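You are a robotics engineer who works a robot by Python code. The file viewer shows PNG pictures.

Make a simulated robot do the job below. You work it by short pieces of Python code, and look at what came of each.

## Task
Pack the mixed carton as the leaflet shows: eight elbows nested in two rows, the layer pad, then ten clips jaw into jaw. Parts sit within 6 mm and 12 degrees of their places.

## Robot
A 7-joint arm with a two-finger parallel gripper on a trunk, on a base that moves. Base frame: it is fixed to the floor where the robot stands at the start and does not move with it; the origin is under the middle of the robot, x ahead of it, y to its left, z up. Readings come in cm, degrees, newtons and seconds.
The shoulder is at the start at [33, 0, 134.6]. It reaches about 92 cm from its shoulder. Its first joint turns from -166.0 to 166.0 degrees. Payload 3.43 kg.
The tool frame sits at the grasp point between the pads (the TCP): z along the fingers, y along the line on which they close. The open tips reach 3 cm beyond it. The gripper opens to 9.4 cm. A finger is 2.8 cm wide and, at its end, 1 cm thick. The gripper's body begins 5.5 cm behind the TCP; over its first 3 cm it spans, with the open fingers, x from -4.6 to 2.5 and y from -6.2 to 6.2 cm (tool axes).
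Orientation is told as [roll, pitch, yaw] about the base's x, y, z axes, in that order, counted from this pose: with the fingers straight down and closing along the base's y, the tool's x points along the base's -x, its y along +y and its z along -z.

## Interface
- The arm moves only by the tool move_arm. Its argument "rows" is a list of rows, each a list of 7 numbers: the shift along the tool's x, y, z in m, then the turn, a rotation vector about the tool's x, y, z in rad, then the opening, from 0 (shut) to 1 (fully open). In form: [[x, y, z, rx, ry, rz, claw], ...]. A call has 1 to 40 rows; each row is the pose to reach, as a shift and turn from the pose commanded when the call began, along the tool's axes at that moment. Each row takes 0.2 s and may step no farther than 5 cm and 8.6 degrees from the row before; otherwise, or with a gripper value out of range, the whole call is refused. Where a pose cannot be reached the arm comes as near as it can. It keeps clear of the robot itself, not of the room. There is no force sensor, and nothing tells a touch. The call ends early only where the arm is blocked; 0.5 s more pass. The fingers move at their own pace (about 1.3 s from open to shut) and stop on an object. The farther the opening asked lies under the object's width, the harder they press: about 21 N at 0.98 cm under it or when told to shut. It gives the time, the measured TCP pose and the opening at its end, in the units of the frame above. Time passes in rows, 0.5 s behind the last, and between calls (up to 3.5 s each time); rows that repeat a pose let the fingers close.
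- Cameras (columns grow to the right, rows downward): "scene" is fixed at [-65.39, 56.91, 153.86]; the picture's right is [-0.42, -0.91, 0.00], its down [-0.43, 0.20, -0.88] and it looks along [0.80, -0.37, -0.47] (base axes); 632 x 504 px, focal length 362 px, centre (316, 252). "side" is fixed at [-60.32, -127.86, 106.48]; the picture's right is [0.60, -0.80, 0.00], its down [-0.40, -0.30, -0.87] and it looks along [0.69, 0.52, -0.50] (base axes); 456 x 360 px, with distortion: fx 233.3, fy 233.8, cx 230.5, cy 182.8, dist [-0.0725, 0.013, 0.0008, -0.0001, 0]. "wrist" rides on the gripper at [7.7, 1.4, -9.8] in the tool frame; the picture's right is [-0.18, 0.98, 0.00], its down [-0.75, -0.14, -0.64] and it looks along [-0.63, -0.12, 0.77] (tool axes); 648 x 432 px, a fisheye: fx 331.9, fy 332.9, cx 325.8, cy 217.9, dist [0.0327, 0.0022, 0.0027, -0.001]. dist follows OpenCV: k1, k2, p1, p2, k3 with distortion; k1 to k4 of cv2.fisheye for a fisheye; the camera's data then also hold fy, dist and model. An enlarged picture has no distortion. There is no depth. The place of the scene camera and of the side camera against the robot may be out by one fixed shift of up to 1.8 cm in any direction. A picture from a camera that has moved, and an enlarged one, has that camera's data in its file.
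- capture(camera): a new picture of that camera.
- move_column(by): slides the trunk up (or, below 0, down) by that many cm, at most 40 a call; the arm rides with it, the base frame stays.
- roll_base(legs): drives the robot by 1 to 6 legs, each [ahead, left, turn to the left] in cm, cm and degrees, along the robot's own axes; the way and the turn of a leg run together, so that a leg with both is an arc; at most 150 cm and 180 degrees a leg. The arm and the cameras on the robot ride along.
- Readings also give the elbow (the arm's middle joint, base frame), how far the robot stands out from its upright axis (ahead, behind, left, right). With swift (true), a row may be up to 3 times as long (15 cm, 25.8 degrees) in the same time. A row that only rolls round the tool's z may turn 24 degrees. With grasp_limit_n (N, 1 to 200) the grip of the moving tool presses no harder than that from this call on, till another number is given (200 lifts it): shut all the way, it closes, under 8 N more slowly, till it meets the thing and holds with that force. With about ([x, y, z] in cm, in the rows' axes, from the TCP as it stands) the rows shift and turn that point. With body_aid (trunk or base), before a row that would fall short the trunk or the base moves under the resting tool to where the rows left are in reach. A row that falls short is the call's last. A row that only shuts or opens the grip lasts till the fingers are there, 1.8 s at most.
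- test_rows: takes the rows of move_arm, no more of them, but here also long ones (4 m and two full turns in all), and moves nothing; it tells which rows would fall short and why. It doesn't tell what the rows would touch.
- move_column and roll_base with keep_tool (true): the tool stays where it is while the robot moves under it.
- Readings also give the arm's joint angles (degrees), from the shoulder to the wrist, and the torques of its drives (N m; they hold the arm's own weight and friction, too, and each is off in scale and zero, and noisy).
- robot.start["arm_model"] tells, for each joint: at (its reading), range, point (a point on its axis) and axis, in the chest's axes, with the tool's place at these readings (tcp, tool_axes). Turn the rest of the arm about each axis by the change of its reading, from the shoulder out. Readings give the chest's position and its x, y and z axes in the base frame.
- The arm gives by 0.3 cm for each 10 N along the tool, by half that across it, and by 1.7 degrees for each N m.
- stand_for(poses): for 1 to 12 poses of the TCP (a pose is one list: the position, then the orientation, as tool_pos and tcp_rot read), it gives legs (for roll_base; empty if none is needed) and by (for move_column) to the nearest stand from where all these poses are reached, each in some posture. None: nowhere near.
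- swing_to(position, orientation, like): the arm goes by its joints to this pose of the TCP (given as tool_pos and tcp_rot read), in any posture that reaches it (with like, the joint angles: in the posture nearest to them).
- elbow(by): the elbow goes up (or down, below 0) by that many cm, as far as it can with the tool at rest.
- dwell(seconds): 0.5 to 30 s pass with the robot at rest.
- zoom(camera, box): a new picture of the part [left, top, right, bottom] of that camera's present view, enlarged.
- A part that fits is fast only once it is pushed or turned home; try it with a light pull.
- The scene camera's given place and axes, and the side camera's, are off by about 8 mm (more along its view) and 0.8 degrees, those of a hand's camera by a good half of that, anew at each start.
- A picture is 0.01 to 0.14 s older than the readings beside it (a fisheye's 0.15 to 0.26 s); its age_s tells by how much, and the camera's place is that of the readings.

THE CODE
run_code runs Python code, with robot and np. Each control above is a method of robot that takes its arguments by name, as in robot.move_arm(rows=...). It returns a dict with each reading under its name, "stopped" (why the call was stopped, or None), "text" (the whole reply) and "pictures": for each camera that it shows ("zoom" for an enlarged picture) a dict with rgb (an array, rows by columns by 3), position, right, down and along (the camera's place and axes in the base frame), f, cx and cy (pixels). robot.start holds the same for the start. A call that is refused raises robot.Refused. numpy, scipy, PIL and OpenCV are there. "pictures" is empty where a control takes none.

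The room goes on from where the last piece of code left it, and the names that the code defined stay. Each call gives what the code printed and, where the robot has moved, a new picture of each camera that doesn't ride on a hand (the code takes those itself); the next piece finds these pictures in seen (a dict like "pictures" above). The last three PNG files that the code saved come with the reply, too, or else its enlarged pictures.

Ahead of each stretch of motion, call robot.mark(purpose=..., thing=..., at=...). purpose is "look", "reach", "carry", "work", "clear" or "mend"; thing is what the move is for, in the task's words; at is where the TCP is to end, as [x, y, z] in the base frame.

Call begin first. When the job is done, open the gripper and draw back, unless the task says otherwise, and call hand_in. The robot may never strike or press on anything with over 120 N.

Request:
begin()

```text
The code runs in /workdir/runs/start0.
time_s: 0.0
tool_pos: [74.0, 0.94, 96.36]
tcp_rot: [0.0, 0.0, 0.0]
finger_gap: 9.41
joint angles: [-60.4, 56.9, 89.9, 104.5, -57.8, -98.0, -41.9]
joint torques: [0.42, 15.35, -7.76, 4.11, -0.93, 0.05, 0.09]
elbow: [51.33, 25.31, 114.4]
trunk travel left (down, up): [-54.1, 6.9]
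robot x, y, heading: [0.14, 0.11, 0.0]
stands out: [83.2, 45.0, 33.6, 29.0]
chest position: [33.02, -0.0, 134.59]
chest axes: [[1.0, 0.0, -0.0002], [0.0, 1.0, -0.0001], [0.0002, 0.0001, 1.0]]
at 0 s; pictures: scene, side
```

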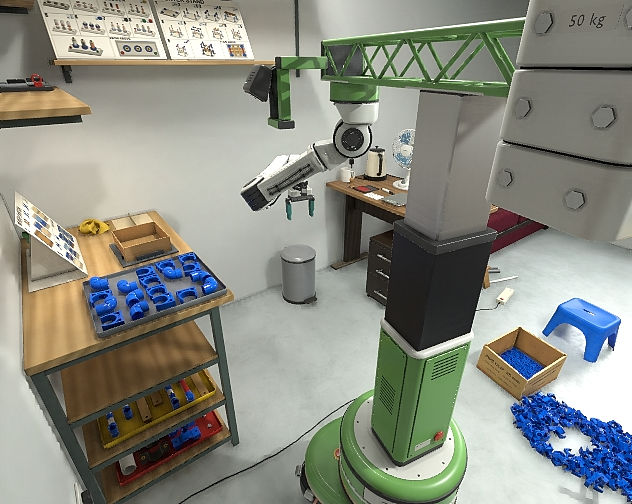

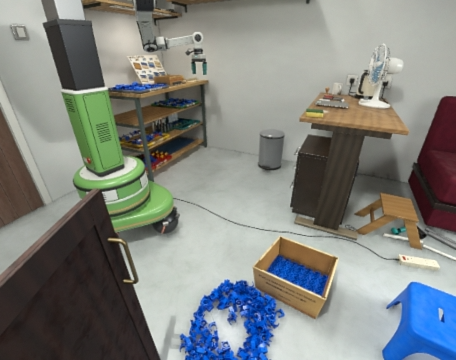

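```python
import numpy as np, cv2, json
from PIL import Image
print(robot.start.keys())
print(robot.start['arm_model'])
for k,v in robot.start['pictures'].items():
    print(k,{a:b for a,b in v.items() if a!='rgb'})
def save(p,name):
    Image.fromarray(p['rgb']).save(name)
z=robot.zoom(camera='scene',box=[0,170,240,360]); print(z['text']); Z0=z['pictures']['zoom']; save(Z0,'z0.png')
z=robot.zoom(camera='scene',box=[0,185,110,295]); Z1=z['pictures']['zoom']; save(Z1,'z1.png')
z=robot.zoom(camera='scene',box=[75,240,235,345]); Z2=z['pictures']['zoom']; save(Z2,'z2.png')
print({a:b for a,b in Z2.items() if a!='rgb'})
```

```text
dict_keys(['stopped', 'text', 'time_s', 'tool_pos', 'tcp_rot', 'finger_gap', 'joint angles', 'joint torques', 'elbow', 'trunk travel left (down, up)', 'robot x, y, heading', 'stands out', 'chest position', 'chest axes', 'pictures', 'arm_model'])
{'at': [-60.36, 56.93, 89.94, 104.53, -57.79, -97.96, -41.85], 'range': [[-164.0, 164.0], [-66.0, 124.0], [-147.0, 147.0], [2.0, 147.0], [-164.0, 164.0], [-115.0, 115.0], [-172.0, 172.0]], 'point': [[-0.03, -0.01, 10.03], [-0.03, -0.01, 0.03], [4.59, 8.1, -6.04], [18.62, 25.16, -20.21], [28.71, 20.38, -20.74], [40.9, 0.78, -17.65], [40.89, 0.79, -24.65]], 'axis': [[0.0002, 0.0001, -1.0], [0.8692, -0.4945, 0.0001], [0.4145, 0.7284, -0.5455], [-0.2688, -0.4747, -0.8381], [0.7376, -0.661, 0.1378], [-0.6673, -0.7448, -0.0001], [-0.0004, 0.0005, -1.0]], 'slides': [False, False, False, False, False, False, False], 'tcp': [40.89, 0.79, -38.15], 'tool_axes': [[-1.0, 0.0001, 0.0004], [0.0001, 1.0, 0.0005], [-0.0004, 0.0005, -1.0]]}
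scene {'position': array([-65.39,  56.91, 153.86]), 'right': array([-0.4157, -0.9095,  0.    ]), 'down': array([-0.4278,  0.1956, -0.8824]), 'along': array([ 0.8026, -0.3668, -0.4704]), 'f': 362.1, 'cx': 316.0, 'cy': 252.0, 'age_s': 0.055}
wrist {'position': array([ 66.33,   2.16, 106.11]), 'right': array([0.1834, 0.9831, 0.0014]), 'down': array([ 0.7534, -0.1415,  0.6423]), 'along': array([ 0.6315, -0.1167, -0.7665]), 'f': 331.9, 'cx': 325.8, 'cy': 217.9, 'fy': 332.9, 'dist': array([ 0.0327,  0.0022,  0.0027, -0.001 ]), 'model': 'fisheye', 'age_s': 0.197}
side {'position': array([ -60.32, -127.86,  106.48]), 'right': array([ 0.6035, -0.7973,  0.    ]), 'down': array([-0.3955, -0.2993, -0.8683]), 'along': array([ 0.6924,  0.5241, -0.496 ]), 'f': 233.3, 'cx': 230.5, 'cy': 182.8, 'fy': 233.8, 'dist': array([-0.0725,  0.013 ,  0.0008, -0.0001,  0.    ]), 'model': 'radial', 'age_s': 0.024}
2.63 times; it has an f, cx and cy of its own
{'position': array([-65.39,  56.91, 153.86]), 'right': array([-0.4157, -0.9095,  0.    ]), 'down': array([-0.4278,  0.1956, -0.8824]), 'along': array([ 0.8026, -0.3668, -0.4704]), 'f': 1430.4, 'cx': 952.0, 'cy': 92.0, 'age_s': 0.055}
at 0 s; pictures: z0.png, z1.png, z2.png
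```

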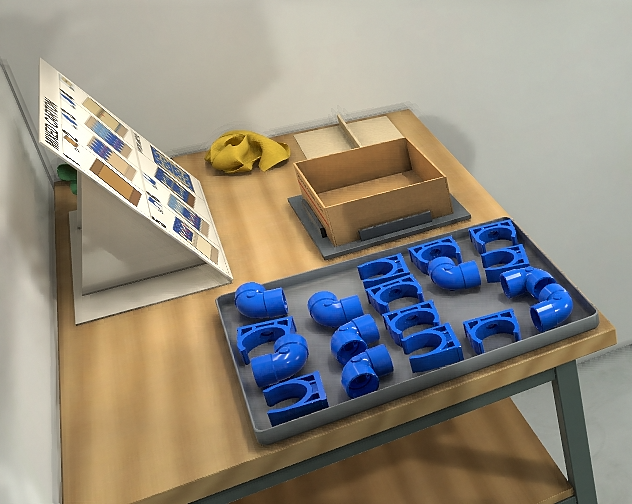

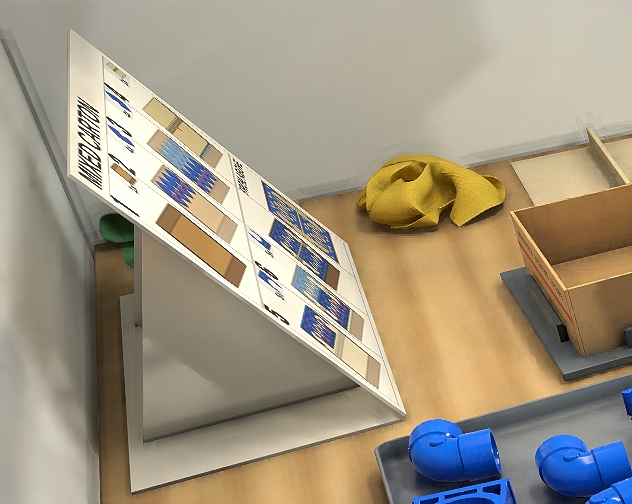

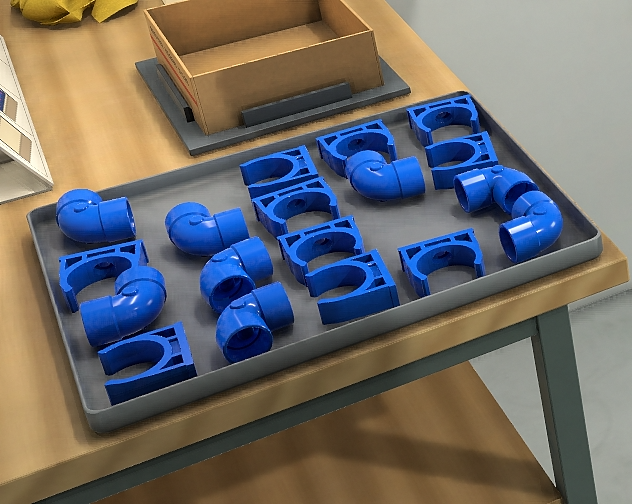

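```python
z=robot.zoom(camera='side',box=[100,40,220,135]); S1=z['pictures']['zoom']; save(S1,'s1.png')
print({a:b for a,b in S1.items() if a!='rgb'})
z=robot.zoom(camera='side',box=[120,48,180,96]); S2=z['pictures']['zoom']; save(S2,'s2.png')
print({a:b for a,b in S2.items() if a!='rgb'})
z=robot.zoom(camera='scene',box=[90,200,195,284]); Z3=z['pictures']['zoom']; save(Z3,'z3.png')
print({a:b for a,b in Z3.items() if a!='rgb'})
print({a:b for a,b in Z0.items() if a!='rgb'})
print({a:b for a,b in Z1.items() if a!='rgb'})
```

```text
{'position': array([ -60.32, -127.86,  106.48]), 'right': array([ 0.6035, -0.7973,  0.    ]), 'down': array([-0.3955, -0.2993, -0.8683]), 'along': array([ 0.6924,  0.5241, -0.496 ]), 'f': 822.4, 'cx': 488.1, 'cy': 528.2, 'age_s': 0.024}
{'position': array([ -60.32, -127.86,  106.48]), 'right': array([ 0.6035, -0.7973,  0.    ]), 'down': array([-0.3955, -0.2993, -0.8683]), 'along': array([ 0.6924,  0.5241, -0.496 ]), 'f': 1602.1, 'cx': 798.8, 'cy': 963.1, 'age_s': 0.024}
{'position': array([-65.39,  56.91, 153.86]), 'right': array([-0.4157, -0.9095,  0.    ]), 'down': array([-0.4278,  0.1956, -0.8824]), 'along': array([ 0.8026, -0.3668, -0.4704]), 'f': 2172.7, 'cx': 1357.0, 'cy': 312.0, 'age_s': 0.055}
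{'position': array([-65.39,  56.91, 153.86]), 'right': array([-0.4157, -0.9095,  0.    ]), 'down': array([-0.4278,  0.1956, -0.8824]), 'along': array([ 0.8026, -0.3668, -0.4704]), 'f': 953.6, 'cx': 832.1, 'cy': 217.8, 'age_s': 0.055}
{'position': array([-65.39,  56.91, 153.86]), 'right': array([-0.4157, -0.9095,  0.    ]), 'down': array([-0.4278,  0.1956, -0.8824]), 'along': array([ 0.8026, -0.3668, -0.4704]), 'f': 1659.2, 'cx': 1447.9, 'cy': 307.0, 'age_s': 0.055}
at 0 s; pictures: s1.png, s2.png, z3.png
```

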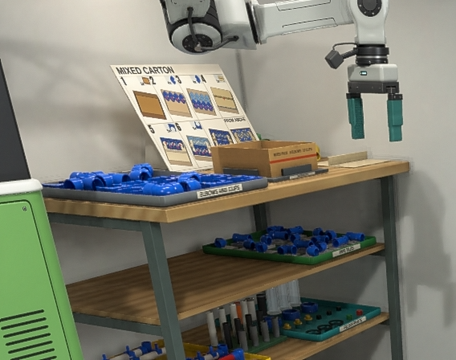

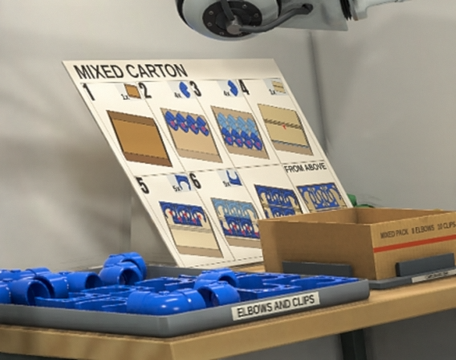

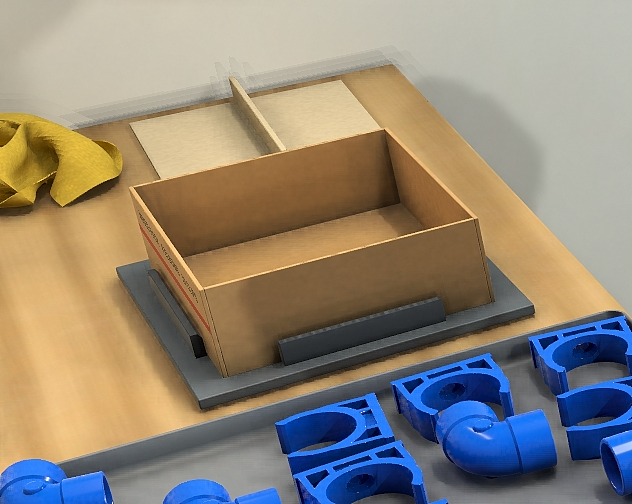

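```python
def ray(p,u,v):
    if p.get('model')=='fisheye':
        K=np.array([[p['f'],0,p['cx']],[0,p['fy'],p['cy']],[0,0,1.]])
        x,y=cv2.fisheye.undistortPoints(np.array([[[u,v]]],float),K,np.array(p['dist'],float))[0,0]
    else:
        x=(u-p['cx'])/p['f']; y=(v-p['cy'])/p.get('fy',p['f'])
    d=x*np.array(p['right'])+y*np.array(p['down'])+np.array(p['along'])
    return np.array(p['position'],float), d/np.linalg.norm(d)
def tri(*obs):
    A=np.zeros((3,3));b=np.zeros(3);R=[]
    for p,u,v in obs:
        o,d=ray(p,u,v);M=np.eye(3)-np.outer(d,d);A+=M;b+=M@o;R.append((o,M))
    X=np.linalg.solve(A,b)
    return X,[round(float(np.linalg.norm(M@(X-o))),2) for o,M in R]
def onz(p,u,v,z):
    o,d=ray(p,u,v);return o+d*(z-o[2])/d[2]
np.set_printoptions(precision=2,suppress=True,linewidth=160)
print('table near',tri((Z0,616,329),(S1,166,208)))
print('table far',tri((Z0,412,109),(S1,409,161)))
print('carton x-y+',tri((Z3,203,289),(S2,259,220)))
print('carton x-y-',tri((Z3,477,218),(S2,371,225)))
print('carton x+y-',tri((Z3,386,129),(S1,319,144)))
print('leaflet TL',tri((Z1,69,177),(S2,62,60)))
print('leaflet TR',tri((Z1,71,30),(S2,273,58)))
```

```text
table near (array([46.15, 38.72, 78.66]), [0.26, 0.26])
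table far (array([146.05,  59.2 ,  78.62]), [0.31, 0.31])
carton x-y+ (array([85.15, 73.64, 86.32]), [0.01, 0.01])
carton x-y- (array([89.44, 55.82, 86.29]), [0.05, 0.05])
carton x+y- (array([111.27,  60.87,  85.73]), [0.17, 0.17])
leaflet TL (array([ 78.27, 102.35, 105.07]), [0.01, 0.01])
leaflet TR (array([118.91, 110.61, 105.07]), [0.05, 0.05])
at 0 s; pictures: none, as the robot has not moved
```

```python
def proj(p,X):
    X=np.asarray(X,float);d=X-np.array(p['position'])
    x=d@np.array(p['right']);y=d@np.array(p['down']);z=d@np.array(p['along'])
    if p.get('model')=='fisheye':
        r=np.hypot(x,y)+1e-12;th=np.arctan2(r,z);k=p['dist']
        td=th*(1+k[0]*th**2+k[1]*th**4+k[2]*th**6+k[3]*th**8)
        return np.stack([p['f']*td*x/r+p['cx'],p['fy']*td*y/r+p['cy']],-1)
    return np.stack([p['f']*x/z+p['cx'],p.get('fy',p['f'])*y/z+p['cy']],-1)
def rect(p,O,U,V,w,h,s):
    jj,ii=np.meshgrid(np.arange(int(w*s)),np.arange(int(h*s)))
    X=np.array(O,float)+jj[...,None]/s*np.array(U)+ii[...,None]/s*np.array(V)
    uv=proj(p,X).astype(np.float32)
    return cv2.remap(p['rgb'],uv[...,0],uv[...,1],cv2.INTER_CUBIC)
TL=np.array([78.27,102.35,105.07]);TR=np.array([118.91,110.61,105.07])
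BL=onz(Z1,405,414,79.0);print(BL)
U=(TR-TL)/np.linalg.norm(TR-TL);V=BL-TL;V-=U*(V@U);L=np.linalg.norm(V);V/=L;print(U,V,L)
Image.fromarray(np.vstack([rect(Z1,TL-U-V,U,V,44,L+2,24),rect(S2,TL-U-V,U,V,44,L+2,24)])).save('leaf.png')
a=np.radians(11.6);tu=np.array([np.cos(a),np.sin(a),0]);tv=np.array([-np.sin(a),np.cos(a),0])
T0=np.array([46.15,38.72,0])
Image.fromarray(rect(Z0,T0-5*tu+80*tv+[0,0,81],tu,-tv,110,85,10)).save('plan.png')
```

```text
[81.73 87.79 79.  ]
[0.98 0.2  0.  ] [ 0.1  -0.49 -0.87] 30.05823111754827
at 0 s; pictures: leaf.png, plan.png
```

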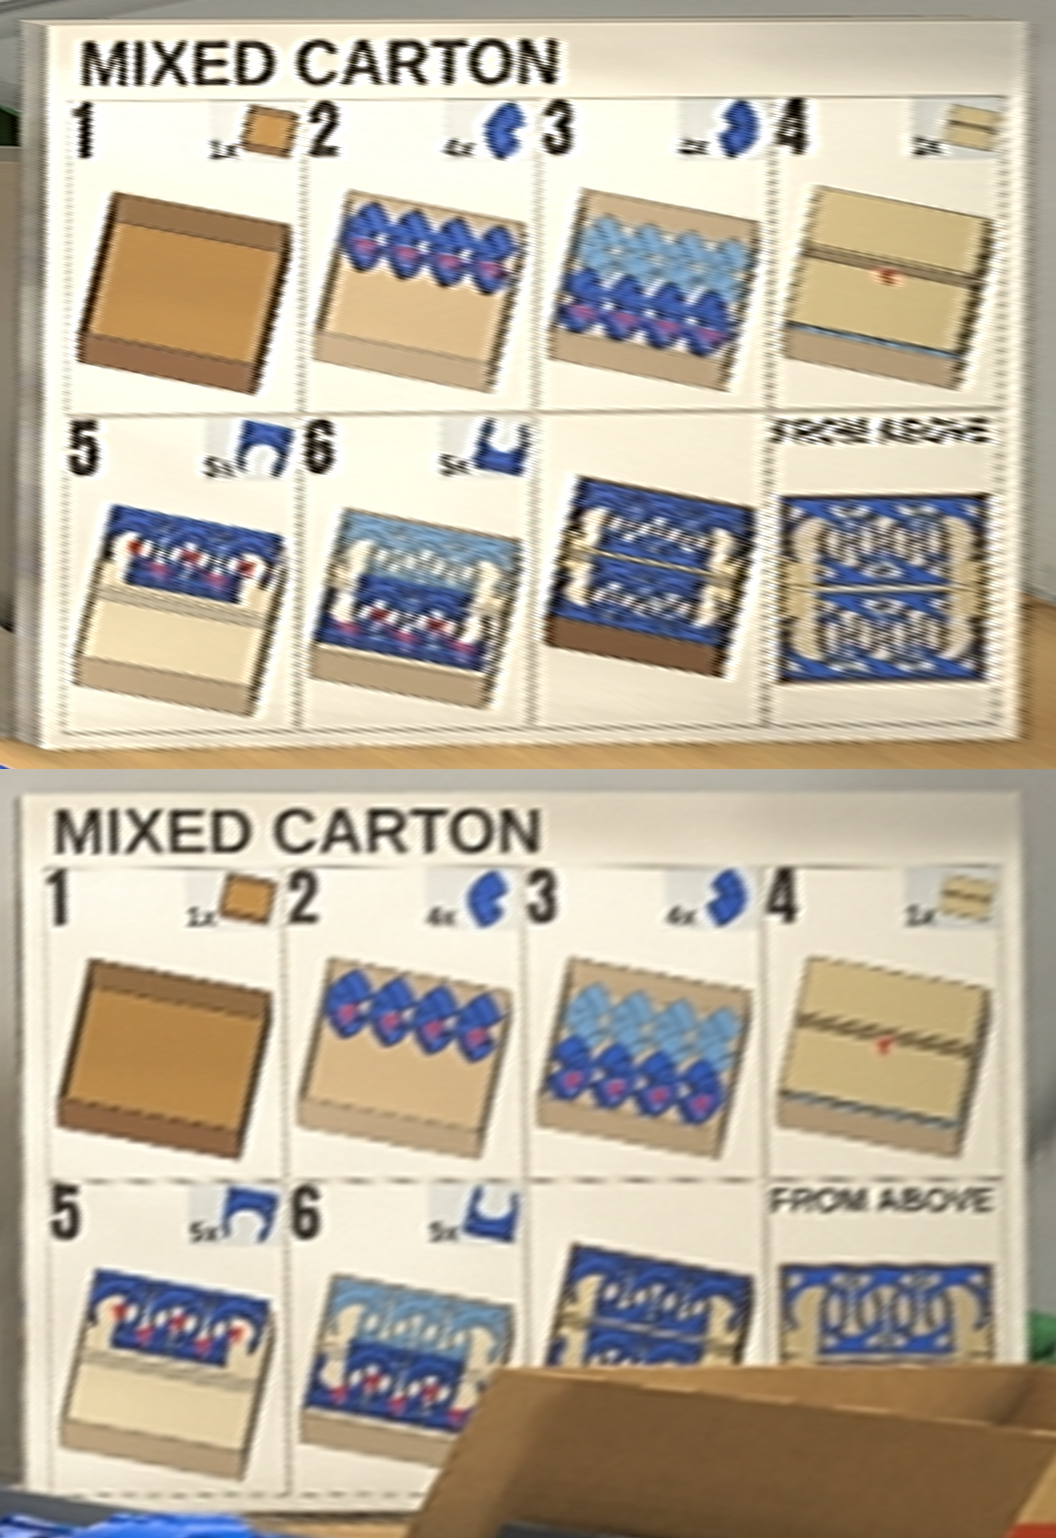

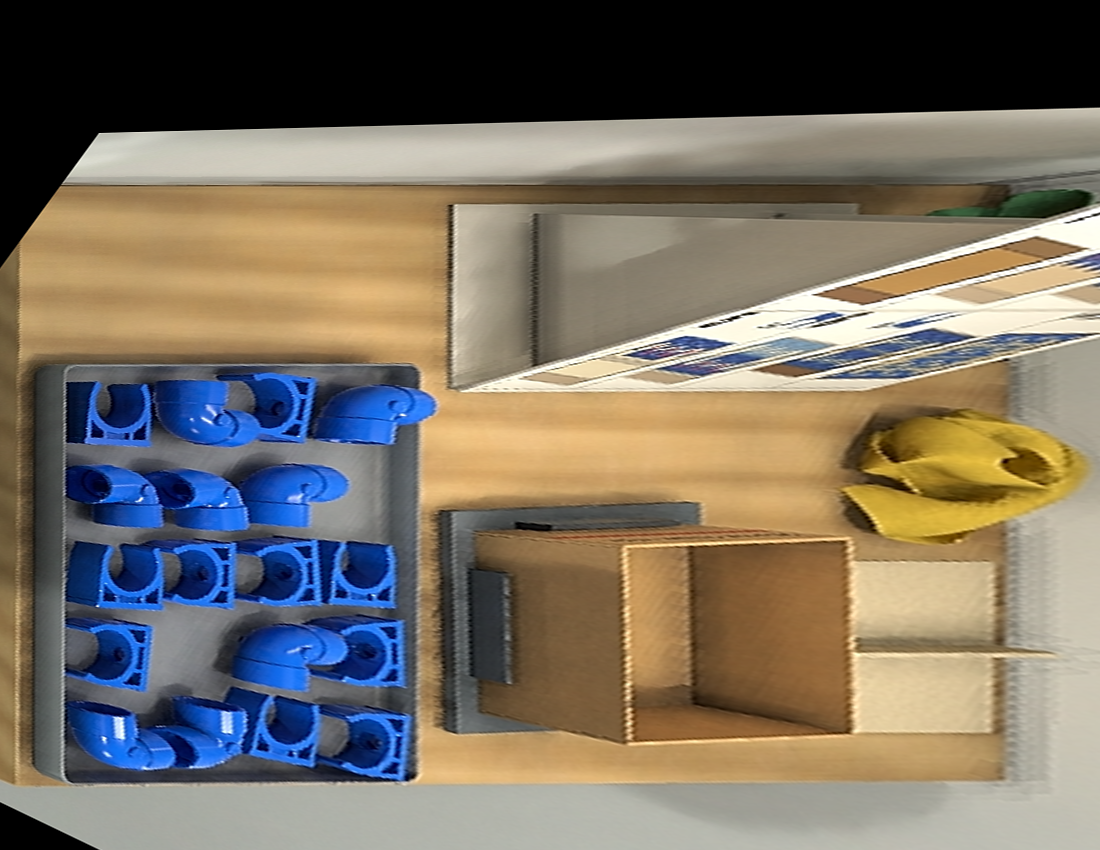

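```python
sc=robot.start['pictures']['scene'];sd=robot.start['pictures']['side']
def T(X): X=np.asarray(X,float);return np.array([(X-T0)@tu,(X-T0)@tv,X[2]])
def W(u,v,z): return T0+u*tu+v*tv+np.array([0,0,z])
for n,(u,v) in dict(bin=(300,303),desk=(335,269),drawers=(375,300),box=(478,368),box2=(520,402),heap=(512,410),leg=(236,445),strip=(503,300),cab1=(300,437),cab2=(200,492)).items():
    X=onz(sc,u,v,0);print(n,X,T(X))
z=robot.zoom(camera='side',box=[60,140,200,250]); S3=z['pictures']['zoom']; save(S3,'s3.png')
z=robot.zoom(camera='scene',box=[220,10,400,230]); Z4=z['pictures']['zoom']; save(Z4,'z4.png')
Image.fromarray(np.hstack([rect(sc,[250,150,0],[0,-1,0],[-1,0,0],300,300,2.5)])).save('floor.png')
print(robot.stand_for(poses=[list(W(6,37,81))+[0,0,101.6],list(W(86,15,81))+[0,0,101.6],list(W(6,6,81))+[0,0,101.6]])['text'])
```

```text
bin [131.43 -20.47   0.  ] [ 71.63 -75.12   0.  ]
desk [163.28 -64.94   0.  ] [  93.9  -125.09    0.  ]
drawers [112.25 -71.2    0.  ] [  42.65 -120.97    0.  ]
box [ 32.59 -88.36   0.  ] [ -38.84 -121.76    0.  ]
box2 [  6.61 -90.     0.  ] [ -64.61 -118.14    0.  ]
heap [  4.92 -82.26   0.  ] [ -64.71 -110.22    0.  ]
leg [43.61 46.83  0.  ] [-0.86  8.46  0.  ]
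strip [  73.76 -155.42    0.  ] [ -11.99 -195.72    0.  ]
cab1 [35.22 19.05  0.  ] [-14.66 -17.07   0.  ]
cab2 [29.71 64.81  0.  ] [-10.86  28.87   0.  ]
legs: [[67.5, 15.0, 0.0], [0.0, 0.0, 60.0]]
by: -20.0
at 0 s; pictures: scene, side, s3.png, z4.png, floor.png
```

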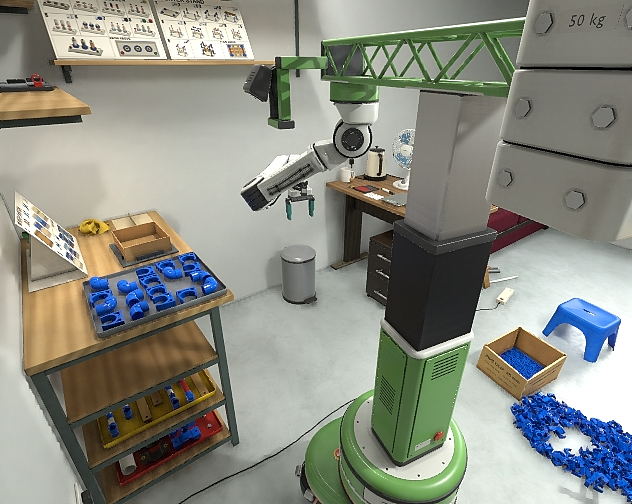

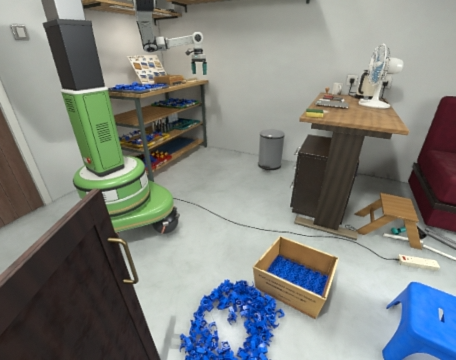

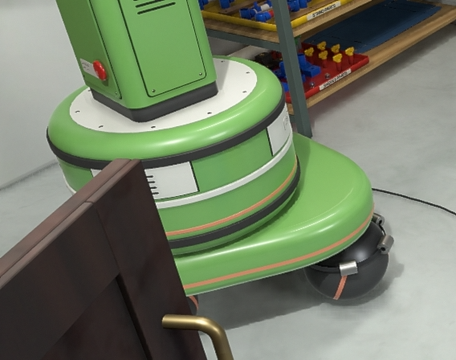

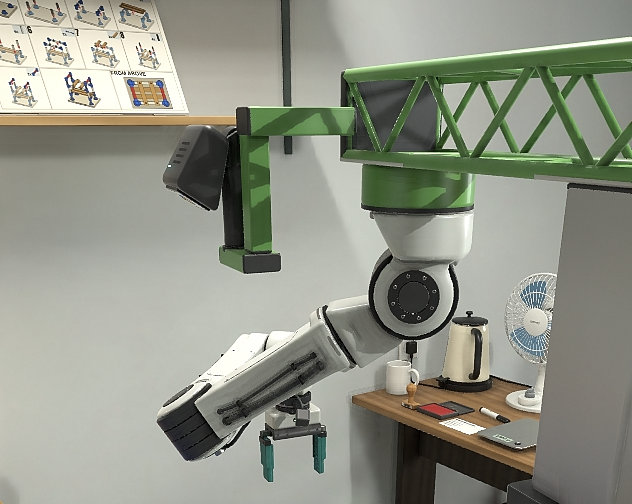

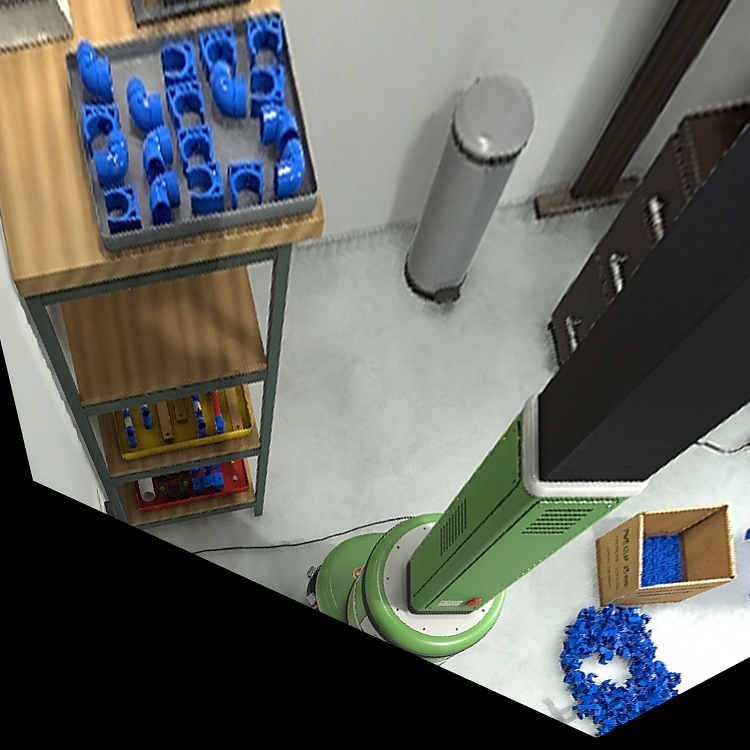

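```python
from scipy.spatial.transform import Rotation as Rot
from scipy.optimize import least_squares
AM=robot.start['arm_model'];q0=np.array(AM['at']);RG=np.array(AM['range'])
PT=np.array(AM['point']);AX=np.array(AM['axis']);AX/=np.linalg.norm(AX,axis=1)[:,None]
R0=np.diag([-1.,1,-1])
def fk(q,full=False):
    R=np.eye(3);t=np.zeros(3);pts=[]
    for i in range(7):
        pts.append(R@PT[i]+t)
        Ri=Rot.from_rotvec(AX[i]*np.radians(q[i]-q0[i])).as_matrix()
        t=R@(PT[i]-Ri@PT[i])+t;R=R@Ri
    p=R@np.array(AM['tcp'])+t
    return (p,R@R0,np.array(pts)) if full else (p,R@R0)
def Rtool(rpy): return Rot.from_euler('xyz',rpy,degrees=True).as_matrix()@R0
def ik(p,R,qi):
    def f(q):
        a,b=fk(q);return np.r_[a-p,20*Rot.from_matrix(b@R.T).as_rotvec(),0.002*(q-qi)]
    s=least_squares(f,np.clip(qi,RG[:,0]+.1,RG[:,1]-.1),bounds=(RG[:,0],RG[:,1]))
    return s.x,np.linalg.norm(s.fun[:6])
print('wheel',onz(S3,345,300,0),'nose',onz(S3,374,205,17), 'left wheel',onz(sc,298,480,6))
for su,sv,sz in [(35,-11,134.6),(37,-11,129)]:
  print(su,sv,sz)
  for u,v,zz in [(6,37,80),(6,6,80),(32,6,80),(32,6,95),(32,37,80),(48,10,95),(66,24,80),(86,15,80)]:
    p=np.array([v-sv,-(u-su),zz-sz]);q,e=ik(p,R0,q0);print('  ',(u,v,zz),q.round(0),round(e,2),fk(q,True)[2][3])
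```

```text
wheel [  6.73 -21.84  -0.  ] nose [ 19.18 -19.85  17.  ] left wheel [14.43 28.31  6.  ]
35 -11 134.6
   (6, 37, 80) [-61.  55.  83.  45. -59. -70.  14.] 0.0 [ 17.83  25.03 -21.06]
   (6, 6, 80) [-114.   68.  126.   97.  -59.  -60.    1.] 0.0 [-10.71  31.82 -16.2 ]
   (32, 6, 80) [-89.  59. 139. 121. -36. -73. -55.] 0.0 [  2.91  30.37 -21.4 ]
   (32, 6, 95) [-92.  64. 123. 142. -49. -92. -57.] 0.0 [  2.13  32.63 -17.88]
   (32, 37, 80) [-50.  49.  91.  70. -51. -77. -24.] 0.0 [ 20.84  19.23 -24.17]
   (48, 10, 95) [ -58.   43.  108.  133.  -44. -110.  -74.] 0.0 [ 16.    18.61 -28.03]
   (66, 24, 80) [ -9.  43.  84.  74. -43. -82. -66.] 0.0 [ 25.67   0.1  -27.  ]
   (86, 15, 80) [ 36.  53.  75.  40. -55. -71. -77.] 0.0 [ 22.47 -20.57 -21.47]
37 -11 129
   (6, 37, 80) [-66.  59.  83.  52. -61. -76.  12.] 0.0 [ 16.52  27.55 -18.87]
   (6, 6, 80) [-118.   70.  119.  102.  -62.  -68.    4.] 0.0 [-12.96  31.81 -14.49]
   (32, 6, 80) [-93.  64. 135. 129. -41. -77. -52.] 0.0 [  0.85  32.31 -18.56]
   (32, 6, 95) [-95.  66. 113. 147. -58. -98. -54.] 0.0 [  0.4   33.51 -16.32]
   (32, 37, 80) [-55.  53.  90.  78. -54. -83. -26.] 0.0 [ 20.28  22.03 -22.16]
   (48, 10, 95) [ -54.   48.  100.  138.  -54. -115.  -79.] 0.0 [ 18.7   19.86 -25.38]
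   (66, 24, 80) [-15.  45.  85.  85. -45. -90. -68.] 0.0 [ 26.44   3.01 -26.07]
   (86, 15, 80) [ 26.  53.  76.  59. -52. -82. -83.] 0.0 [ 25.6  -16.62 -21.38]
at 0 s; pictures: none, as the robot has not moved
```

```python
goal=W(36,-45,0);gh=101.6
def leg_to(cur,goal,gh):
    x,y,h=cur;th=np.radians(gh-h);d=np.array(goal[:2])-[x,y]
    a=-np.radians(h)-th/2;Rm=np.array([[np.cos(a),-np.sin(a)],[np.sin(a),np.cos(a)]])
    k=(th/2)/np.sin(th/2) if abs(th)>1e-6 else 1
    v=k*Rm@d;return np.array([v[0],v[1],gh-h])
L=leg_to(robot.start['robot x, y, heading'],goal,gh);print(goal,L)
robot.mark(purpose='reach',thing='tray of elbows and clips',at=list(W(35,29,96.4)))
r=robot.roll_base(legs=[list(map(float,L/3))]);print(r['text'])
th=np.radians(L[2]/3);print('expected',np.array([[np.sin(th),np.cos(th)-1],[1-np.cos(th),np.sin(th)]])@(L[:2]/3)/th)
```

```text
[90.46  1.88  0.  ] [ 66.88 -78.8  101.6 ]
time_s: 2.7
tool_pos: [89.59, 23.06, 96.28]
tcp_rot: [-0.1, 0.0, 33.8]
finger_gap: 9.41
joint angles: [-60.4, 56.9, 89.9, 104.5, -57.8, -98.0, -41.9]
joint torques: [0.53, 15.4, -7.67, 4.26, -0.88, 0.03, 0.06]
elbow: [57.53, 30.91, 114.16]
trunk travel left (down, up): [-54.1, 6.9]
robot x, y, heading: [28.82, -18.68, 33.6]
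stands out: [83.2, 45.0, 34.7, 34.0]
chest position: [55.94, -0.28, 134.57]
chest axes: [[0.8307, 0.5567, -0.0002], [-0.5567, 0.8307, -0.0001], [0.0001, 0.0001, 1.0]]
expected [ 28.56 -18.37]
at 3 s; pictures: scene, side
```

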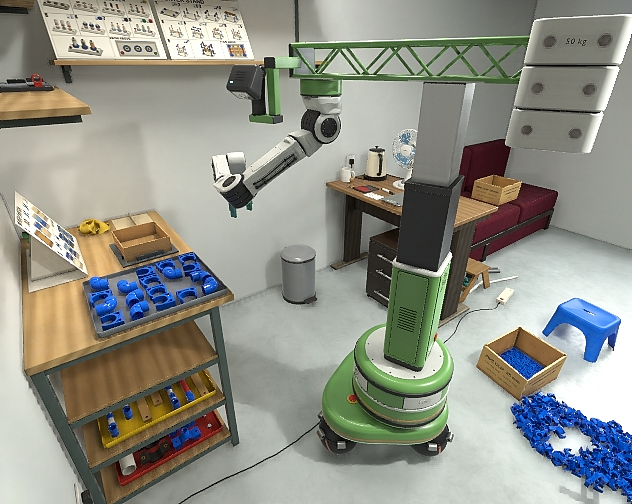

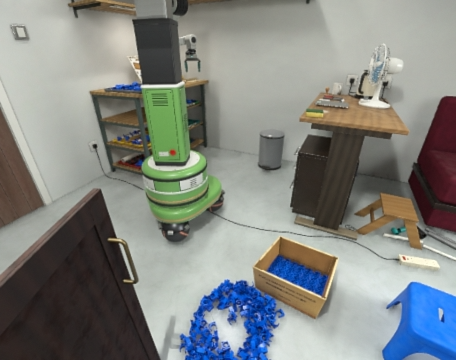

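```python
L=leg_to(r['robot x, y, heading'],goal,gh);print(L)
r=robot.roll_base(legs=[list(map(float,L))]);print(r['text'])
c=robot.capture(camera='wrist');W0=c['pictures']['wrist'];save(W0,'w0.png');print(c['text']);print(c.keys())
print(T(r['tool_pos']))
```

```text
[ 45.1  -52.17  68.  ]
time_s: 7.0
tool_pos: [74.21, 74.71, 96.4]
tcp_rot: [0.1, 0.1, 101.5]
finger_gap: 9.41
joint angles: [-60.4, 56.9, 90.0, 104.5, -57.8, -97.9, -41.8]
joint torques: [0.36, 15.32, -7.61, 4.48, -0.86, 0.09, 0.08]
elbow: [54.51, 47.97, 114.2]
trunk travel left (down, up): [-54.1, 6.9]
robot x, y, heading: [89.7, 2.18, 101.4]
stands out: [83.2, 45.0, 33.6, 31.0]
chest position: [83.09, 34.69, 134.56]
chest axes: [[-0.2017, 0.9794, -0.0002], [-0.9794, -0.2017, -0.0001], [-0.0001, 0.0001, 1.0]]
cut short: leg 1
taken
dict_keys(['stopped', 'text', 'taken', 'pictures'])
[34.72 29.61 96.4 ]
at 7 s; pictures: scene, side, w0.png
```

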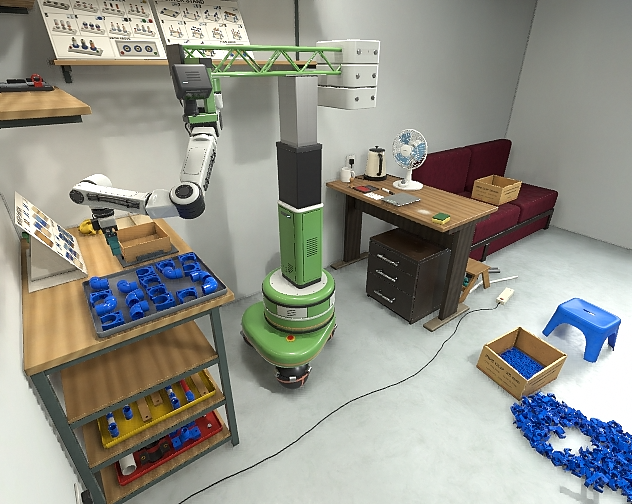

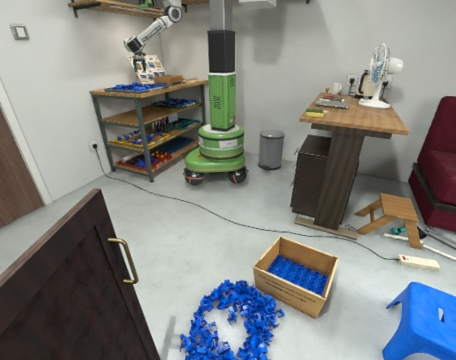

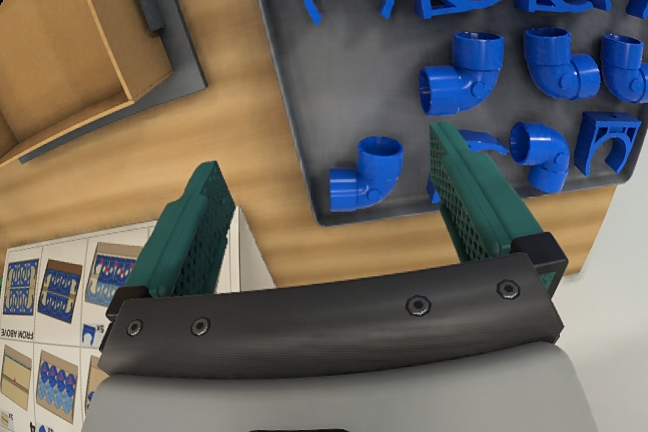

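```python
print(r['stopped'])
def zoom(cam,box):
    return robot.zoom(camera=cam,box=[float(b) for b in box])['pictures']['zoom']
def info(p): return {a:b for a,b in p.items() if a!='rgb'}
A1=zoom('wrist',[0,230,150,330]);A2=zoom('wrist',[0,332,150,432]);print(info(A1));print(info(W0))
Image.fromarray(np.vstack([A2['rgb'][::-1,::-1],A1['rgb'][::-1,::-1]])).save('a.png')
A3=zoom('wrist',[315,120,435,220]);A4=zoom('wrist',[405,15,555,125]);A5=zoom('wrist',[498,95,648,205]);A6=zoom('wrist',[0,0,230,170])
Image.fromarray(np.vstack([np.hstack([A3['rgb'],A4['rgb']]),np.hstack([A5['rgb'],A6['rgb']])])).save('b.png')
```

```text
None
{'position': array([ 74.25,  66.8 , 106.08]), 'right': array([-1.  , -0.02, -0.  ]), 'down': array([-0.02,  0.77,  0.64]), 'along': array([-0.01,  0.64, -0.77]), 'f': 722.3, 'cx': 1066.1, 'cy': 126.5, 'age_s': 0.215}
{'position': array([ 74.25,  66.8 , 106.08]), 'right': array([-1.  , -0.02, -0.  ]), 'down': array([-0.02,  0.77,  0.64]), 'along': array([-0.01,  0.64, -0.77]), 'f': 331.9, 'cx': 325.8, 'cy': 217.9, 'fy': 332.9, 'dist': array([ 0.03,  0.  ,  0.  , -0.  ]), 'model': 'fisheye', 'age_s': 0.215}
at 7 s; pictures: a.png, b.png
```

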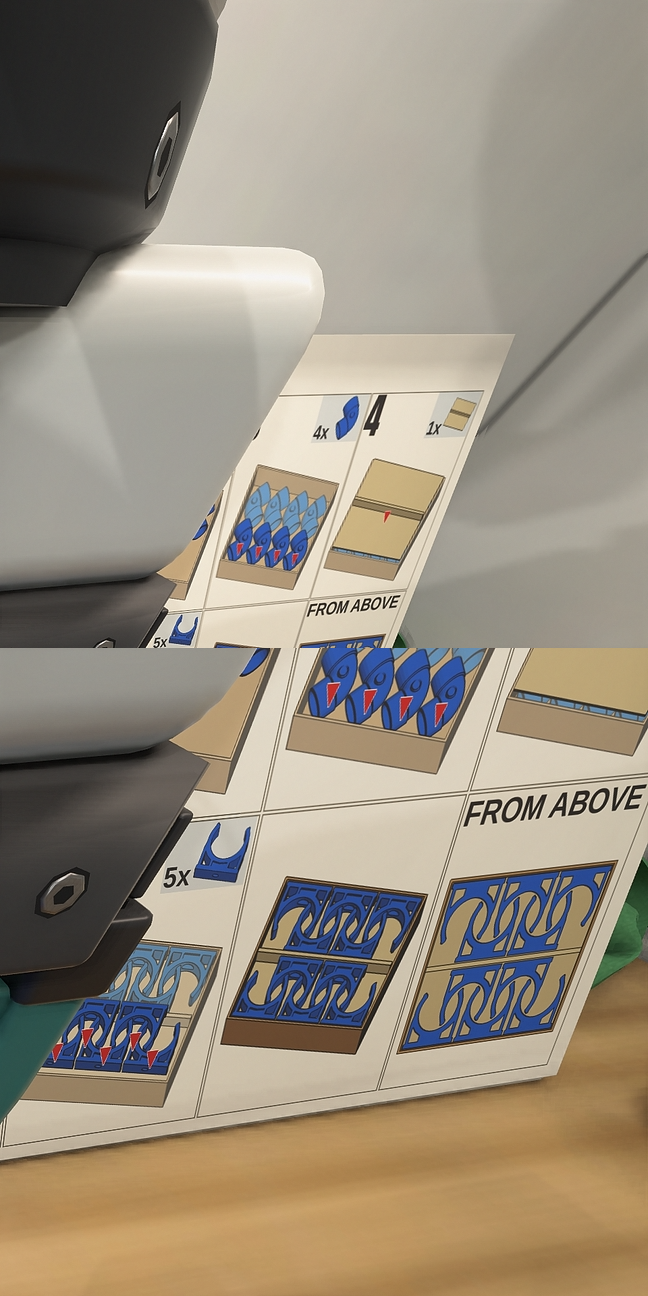

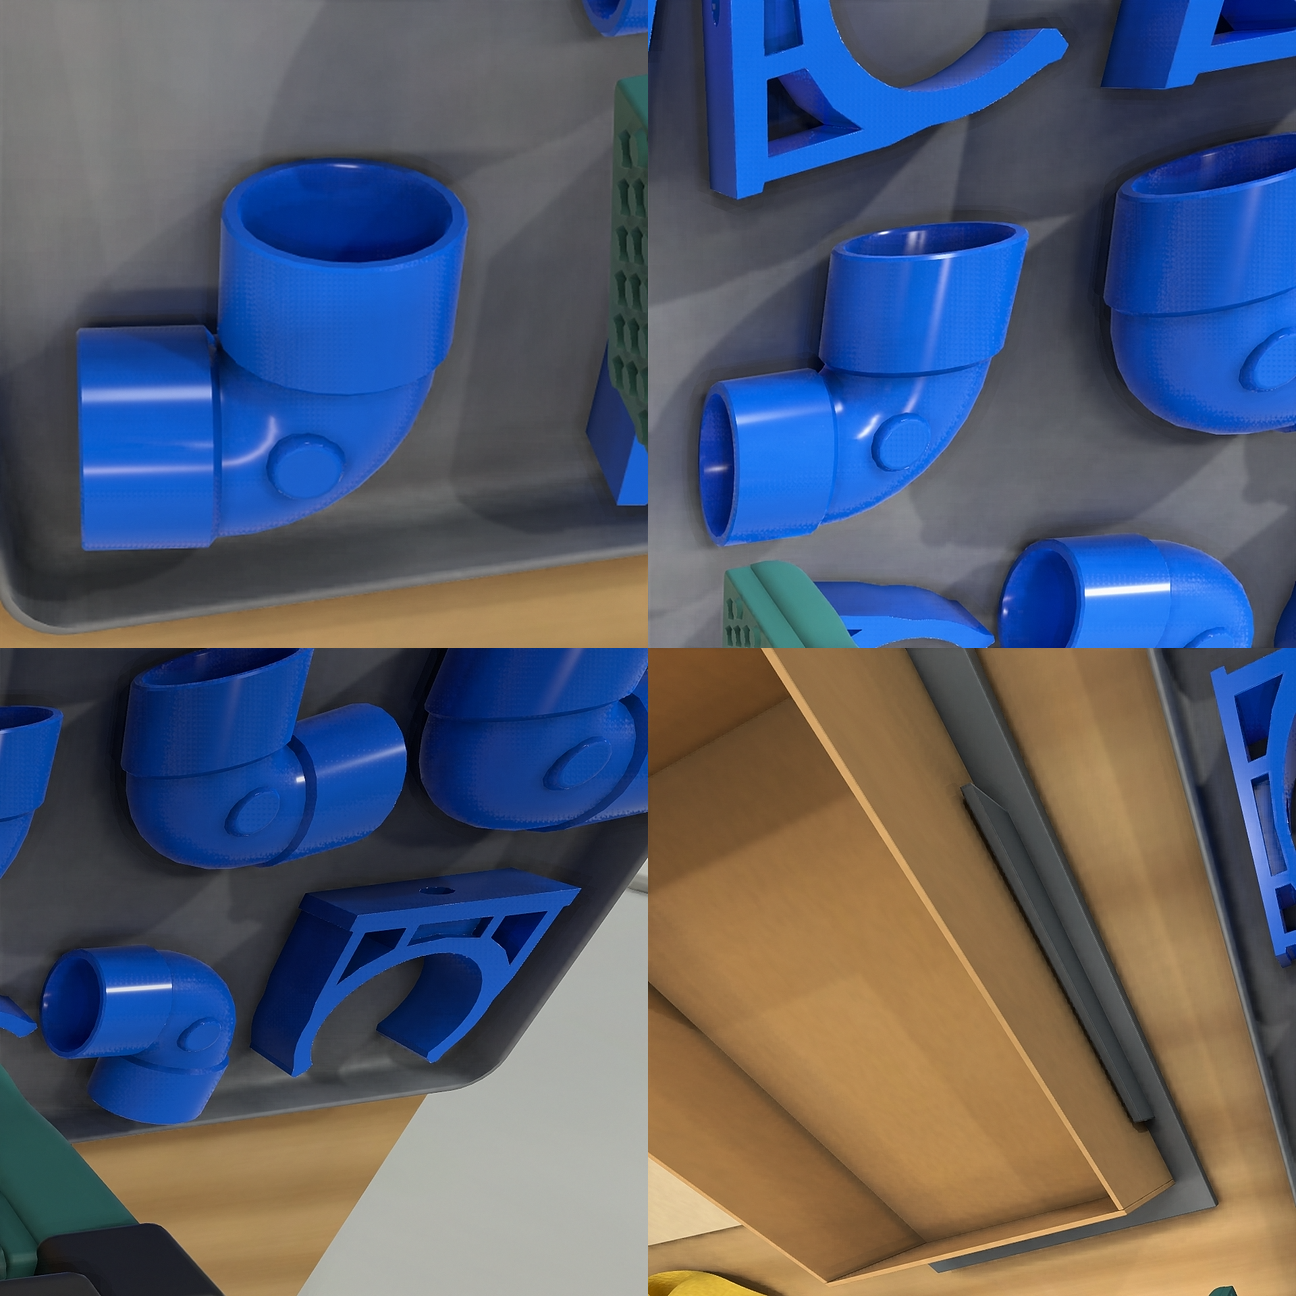

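```python
def zoom_at(base,cam,X,half):
    u,v=proj(base,X);h,w=base['rgb'].shape[:2]
    l=np.clip(u-half,0,w-2*half);t=np.clip(v-half,0,h-2*half)
    return zoom(cam,[l,t,l+2*half,t+2*half])
B3=zoom('wrist',[28,345,98,425]);B8=zoom('wrist',[0,250,62,325]);B7=zoom('wrist',[30,252,100,328]);B6=zoom('wrist',[78,240,148,310]);B4=zoom('wrist',[0,338,62,420])
def lp(a,b): return TL+a*U+b*V
Image.fromarray(rect(B3,lp(19,2),U,V,14,15,90)).save('a.png')
Image.fromarray(rect(B8,lp(29,16),U,V,14,14,90)).save('b.png')
Image.fromarray(np.hstack([rect(B7,lp(19,16),U,V,13,14,60),rect(B4,lp(29,2),U,V,13,14,60)])).save('c.png')
```

```text
at 7 s; pictures: a.png, b.png, c.png
```

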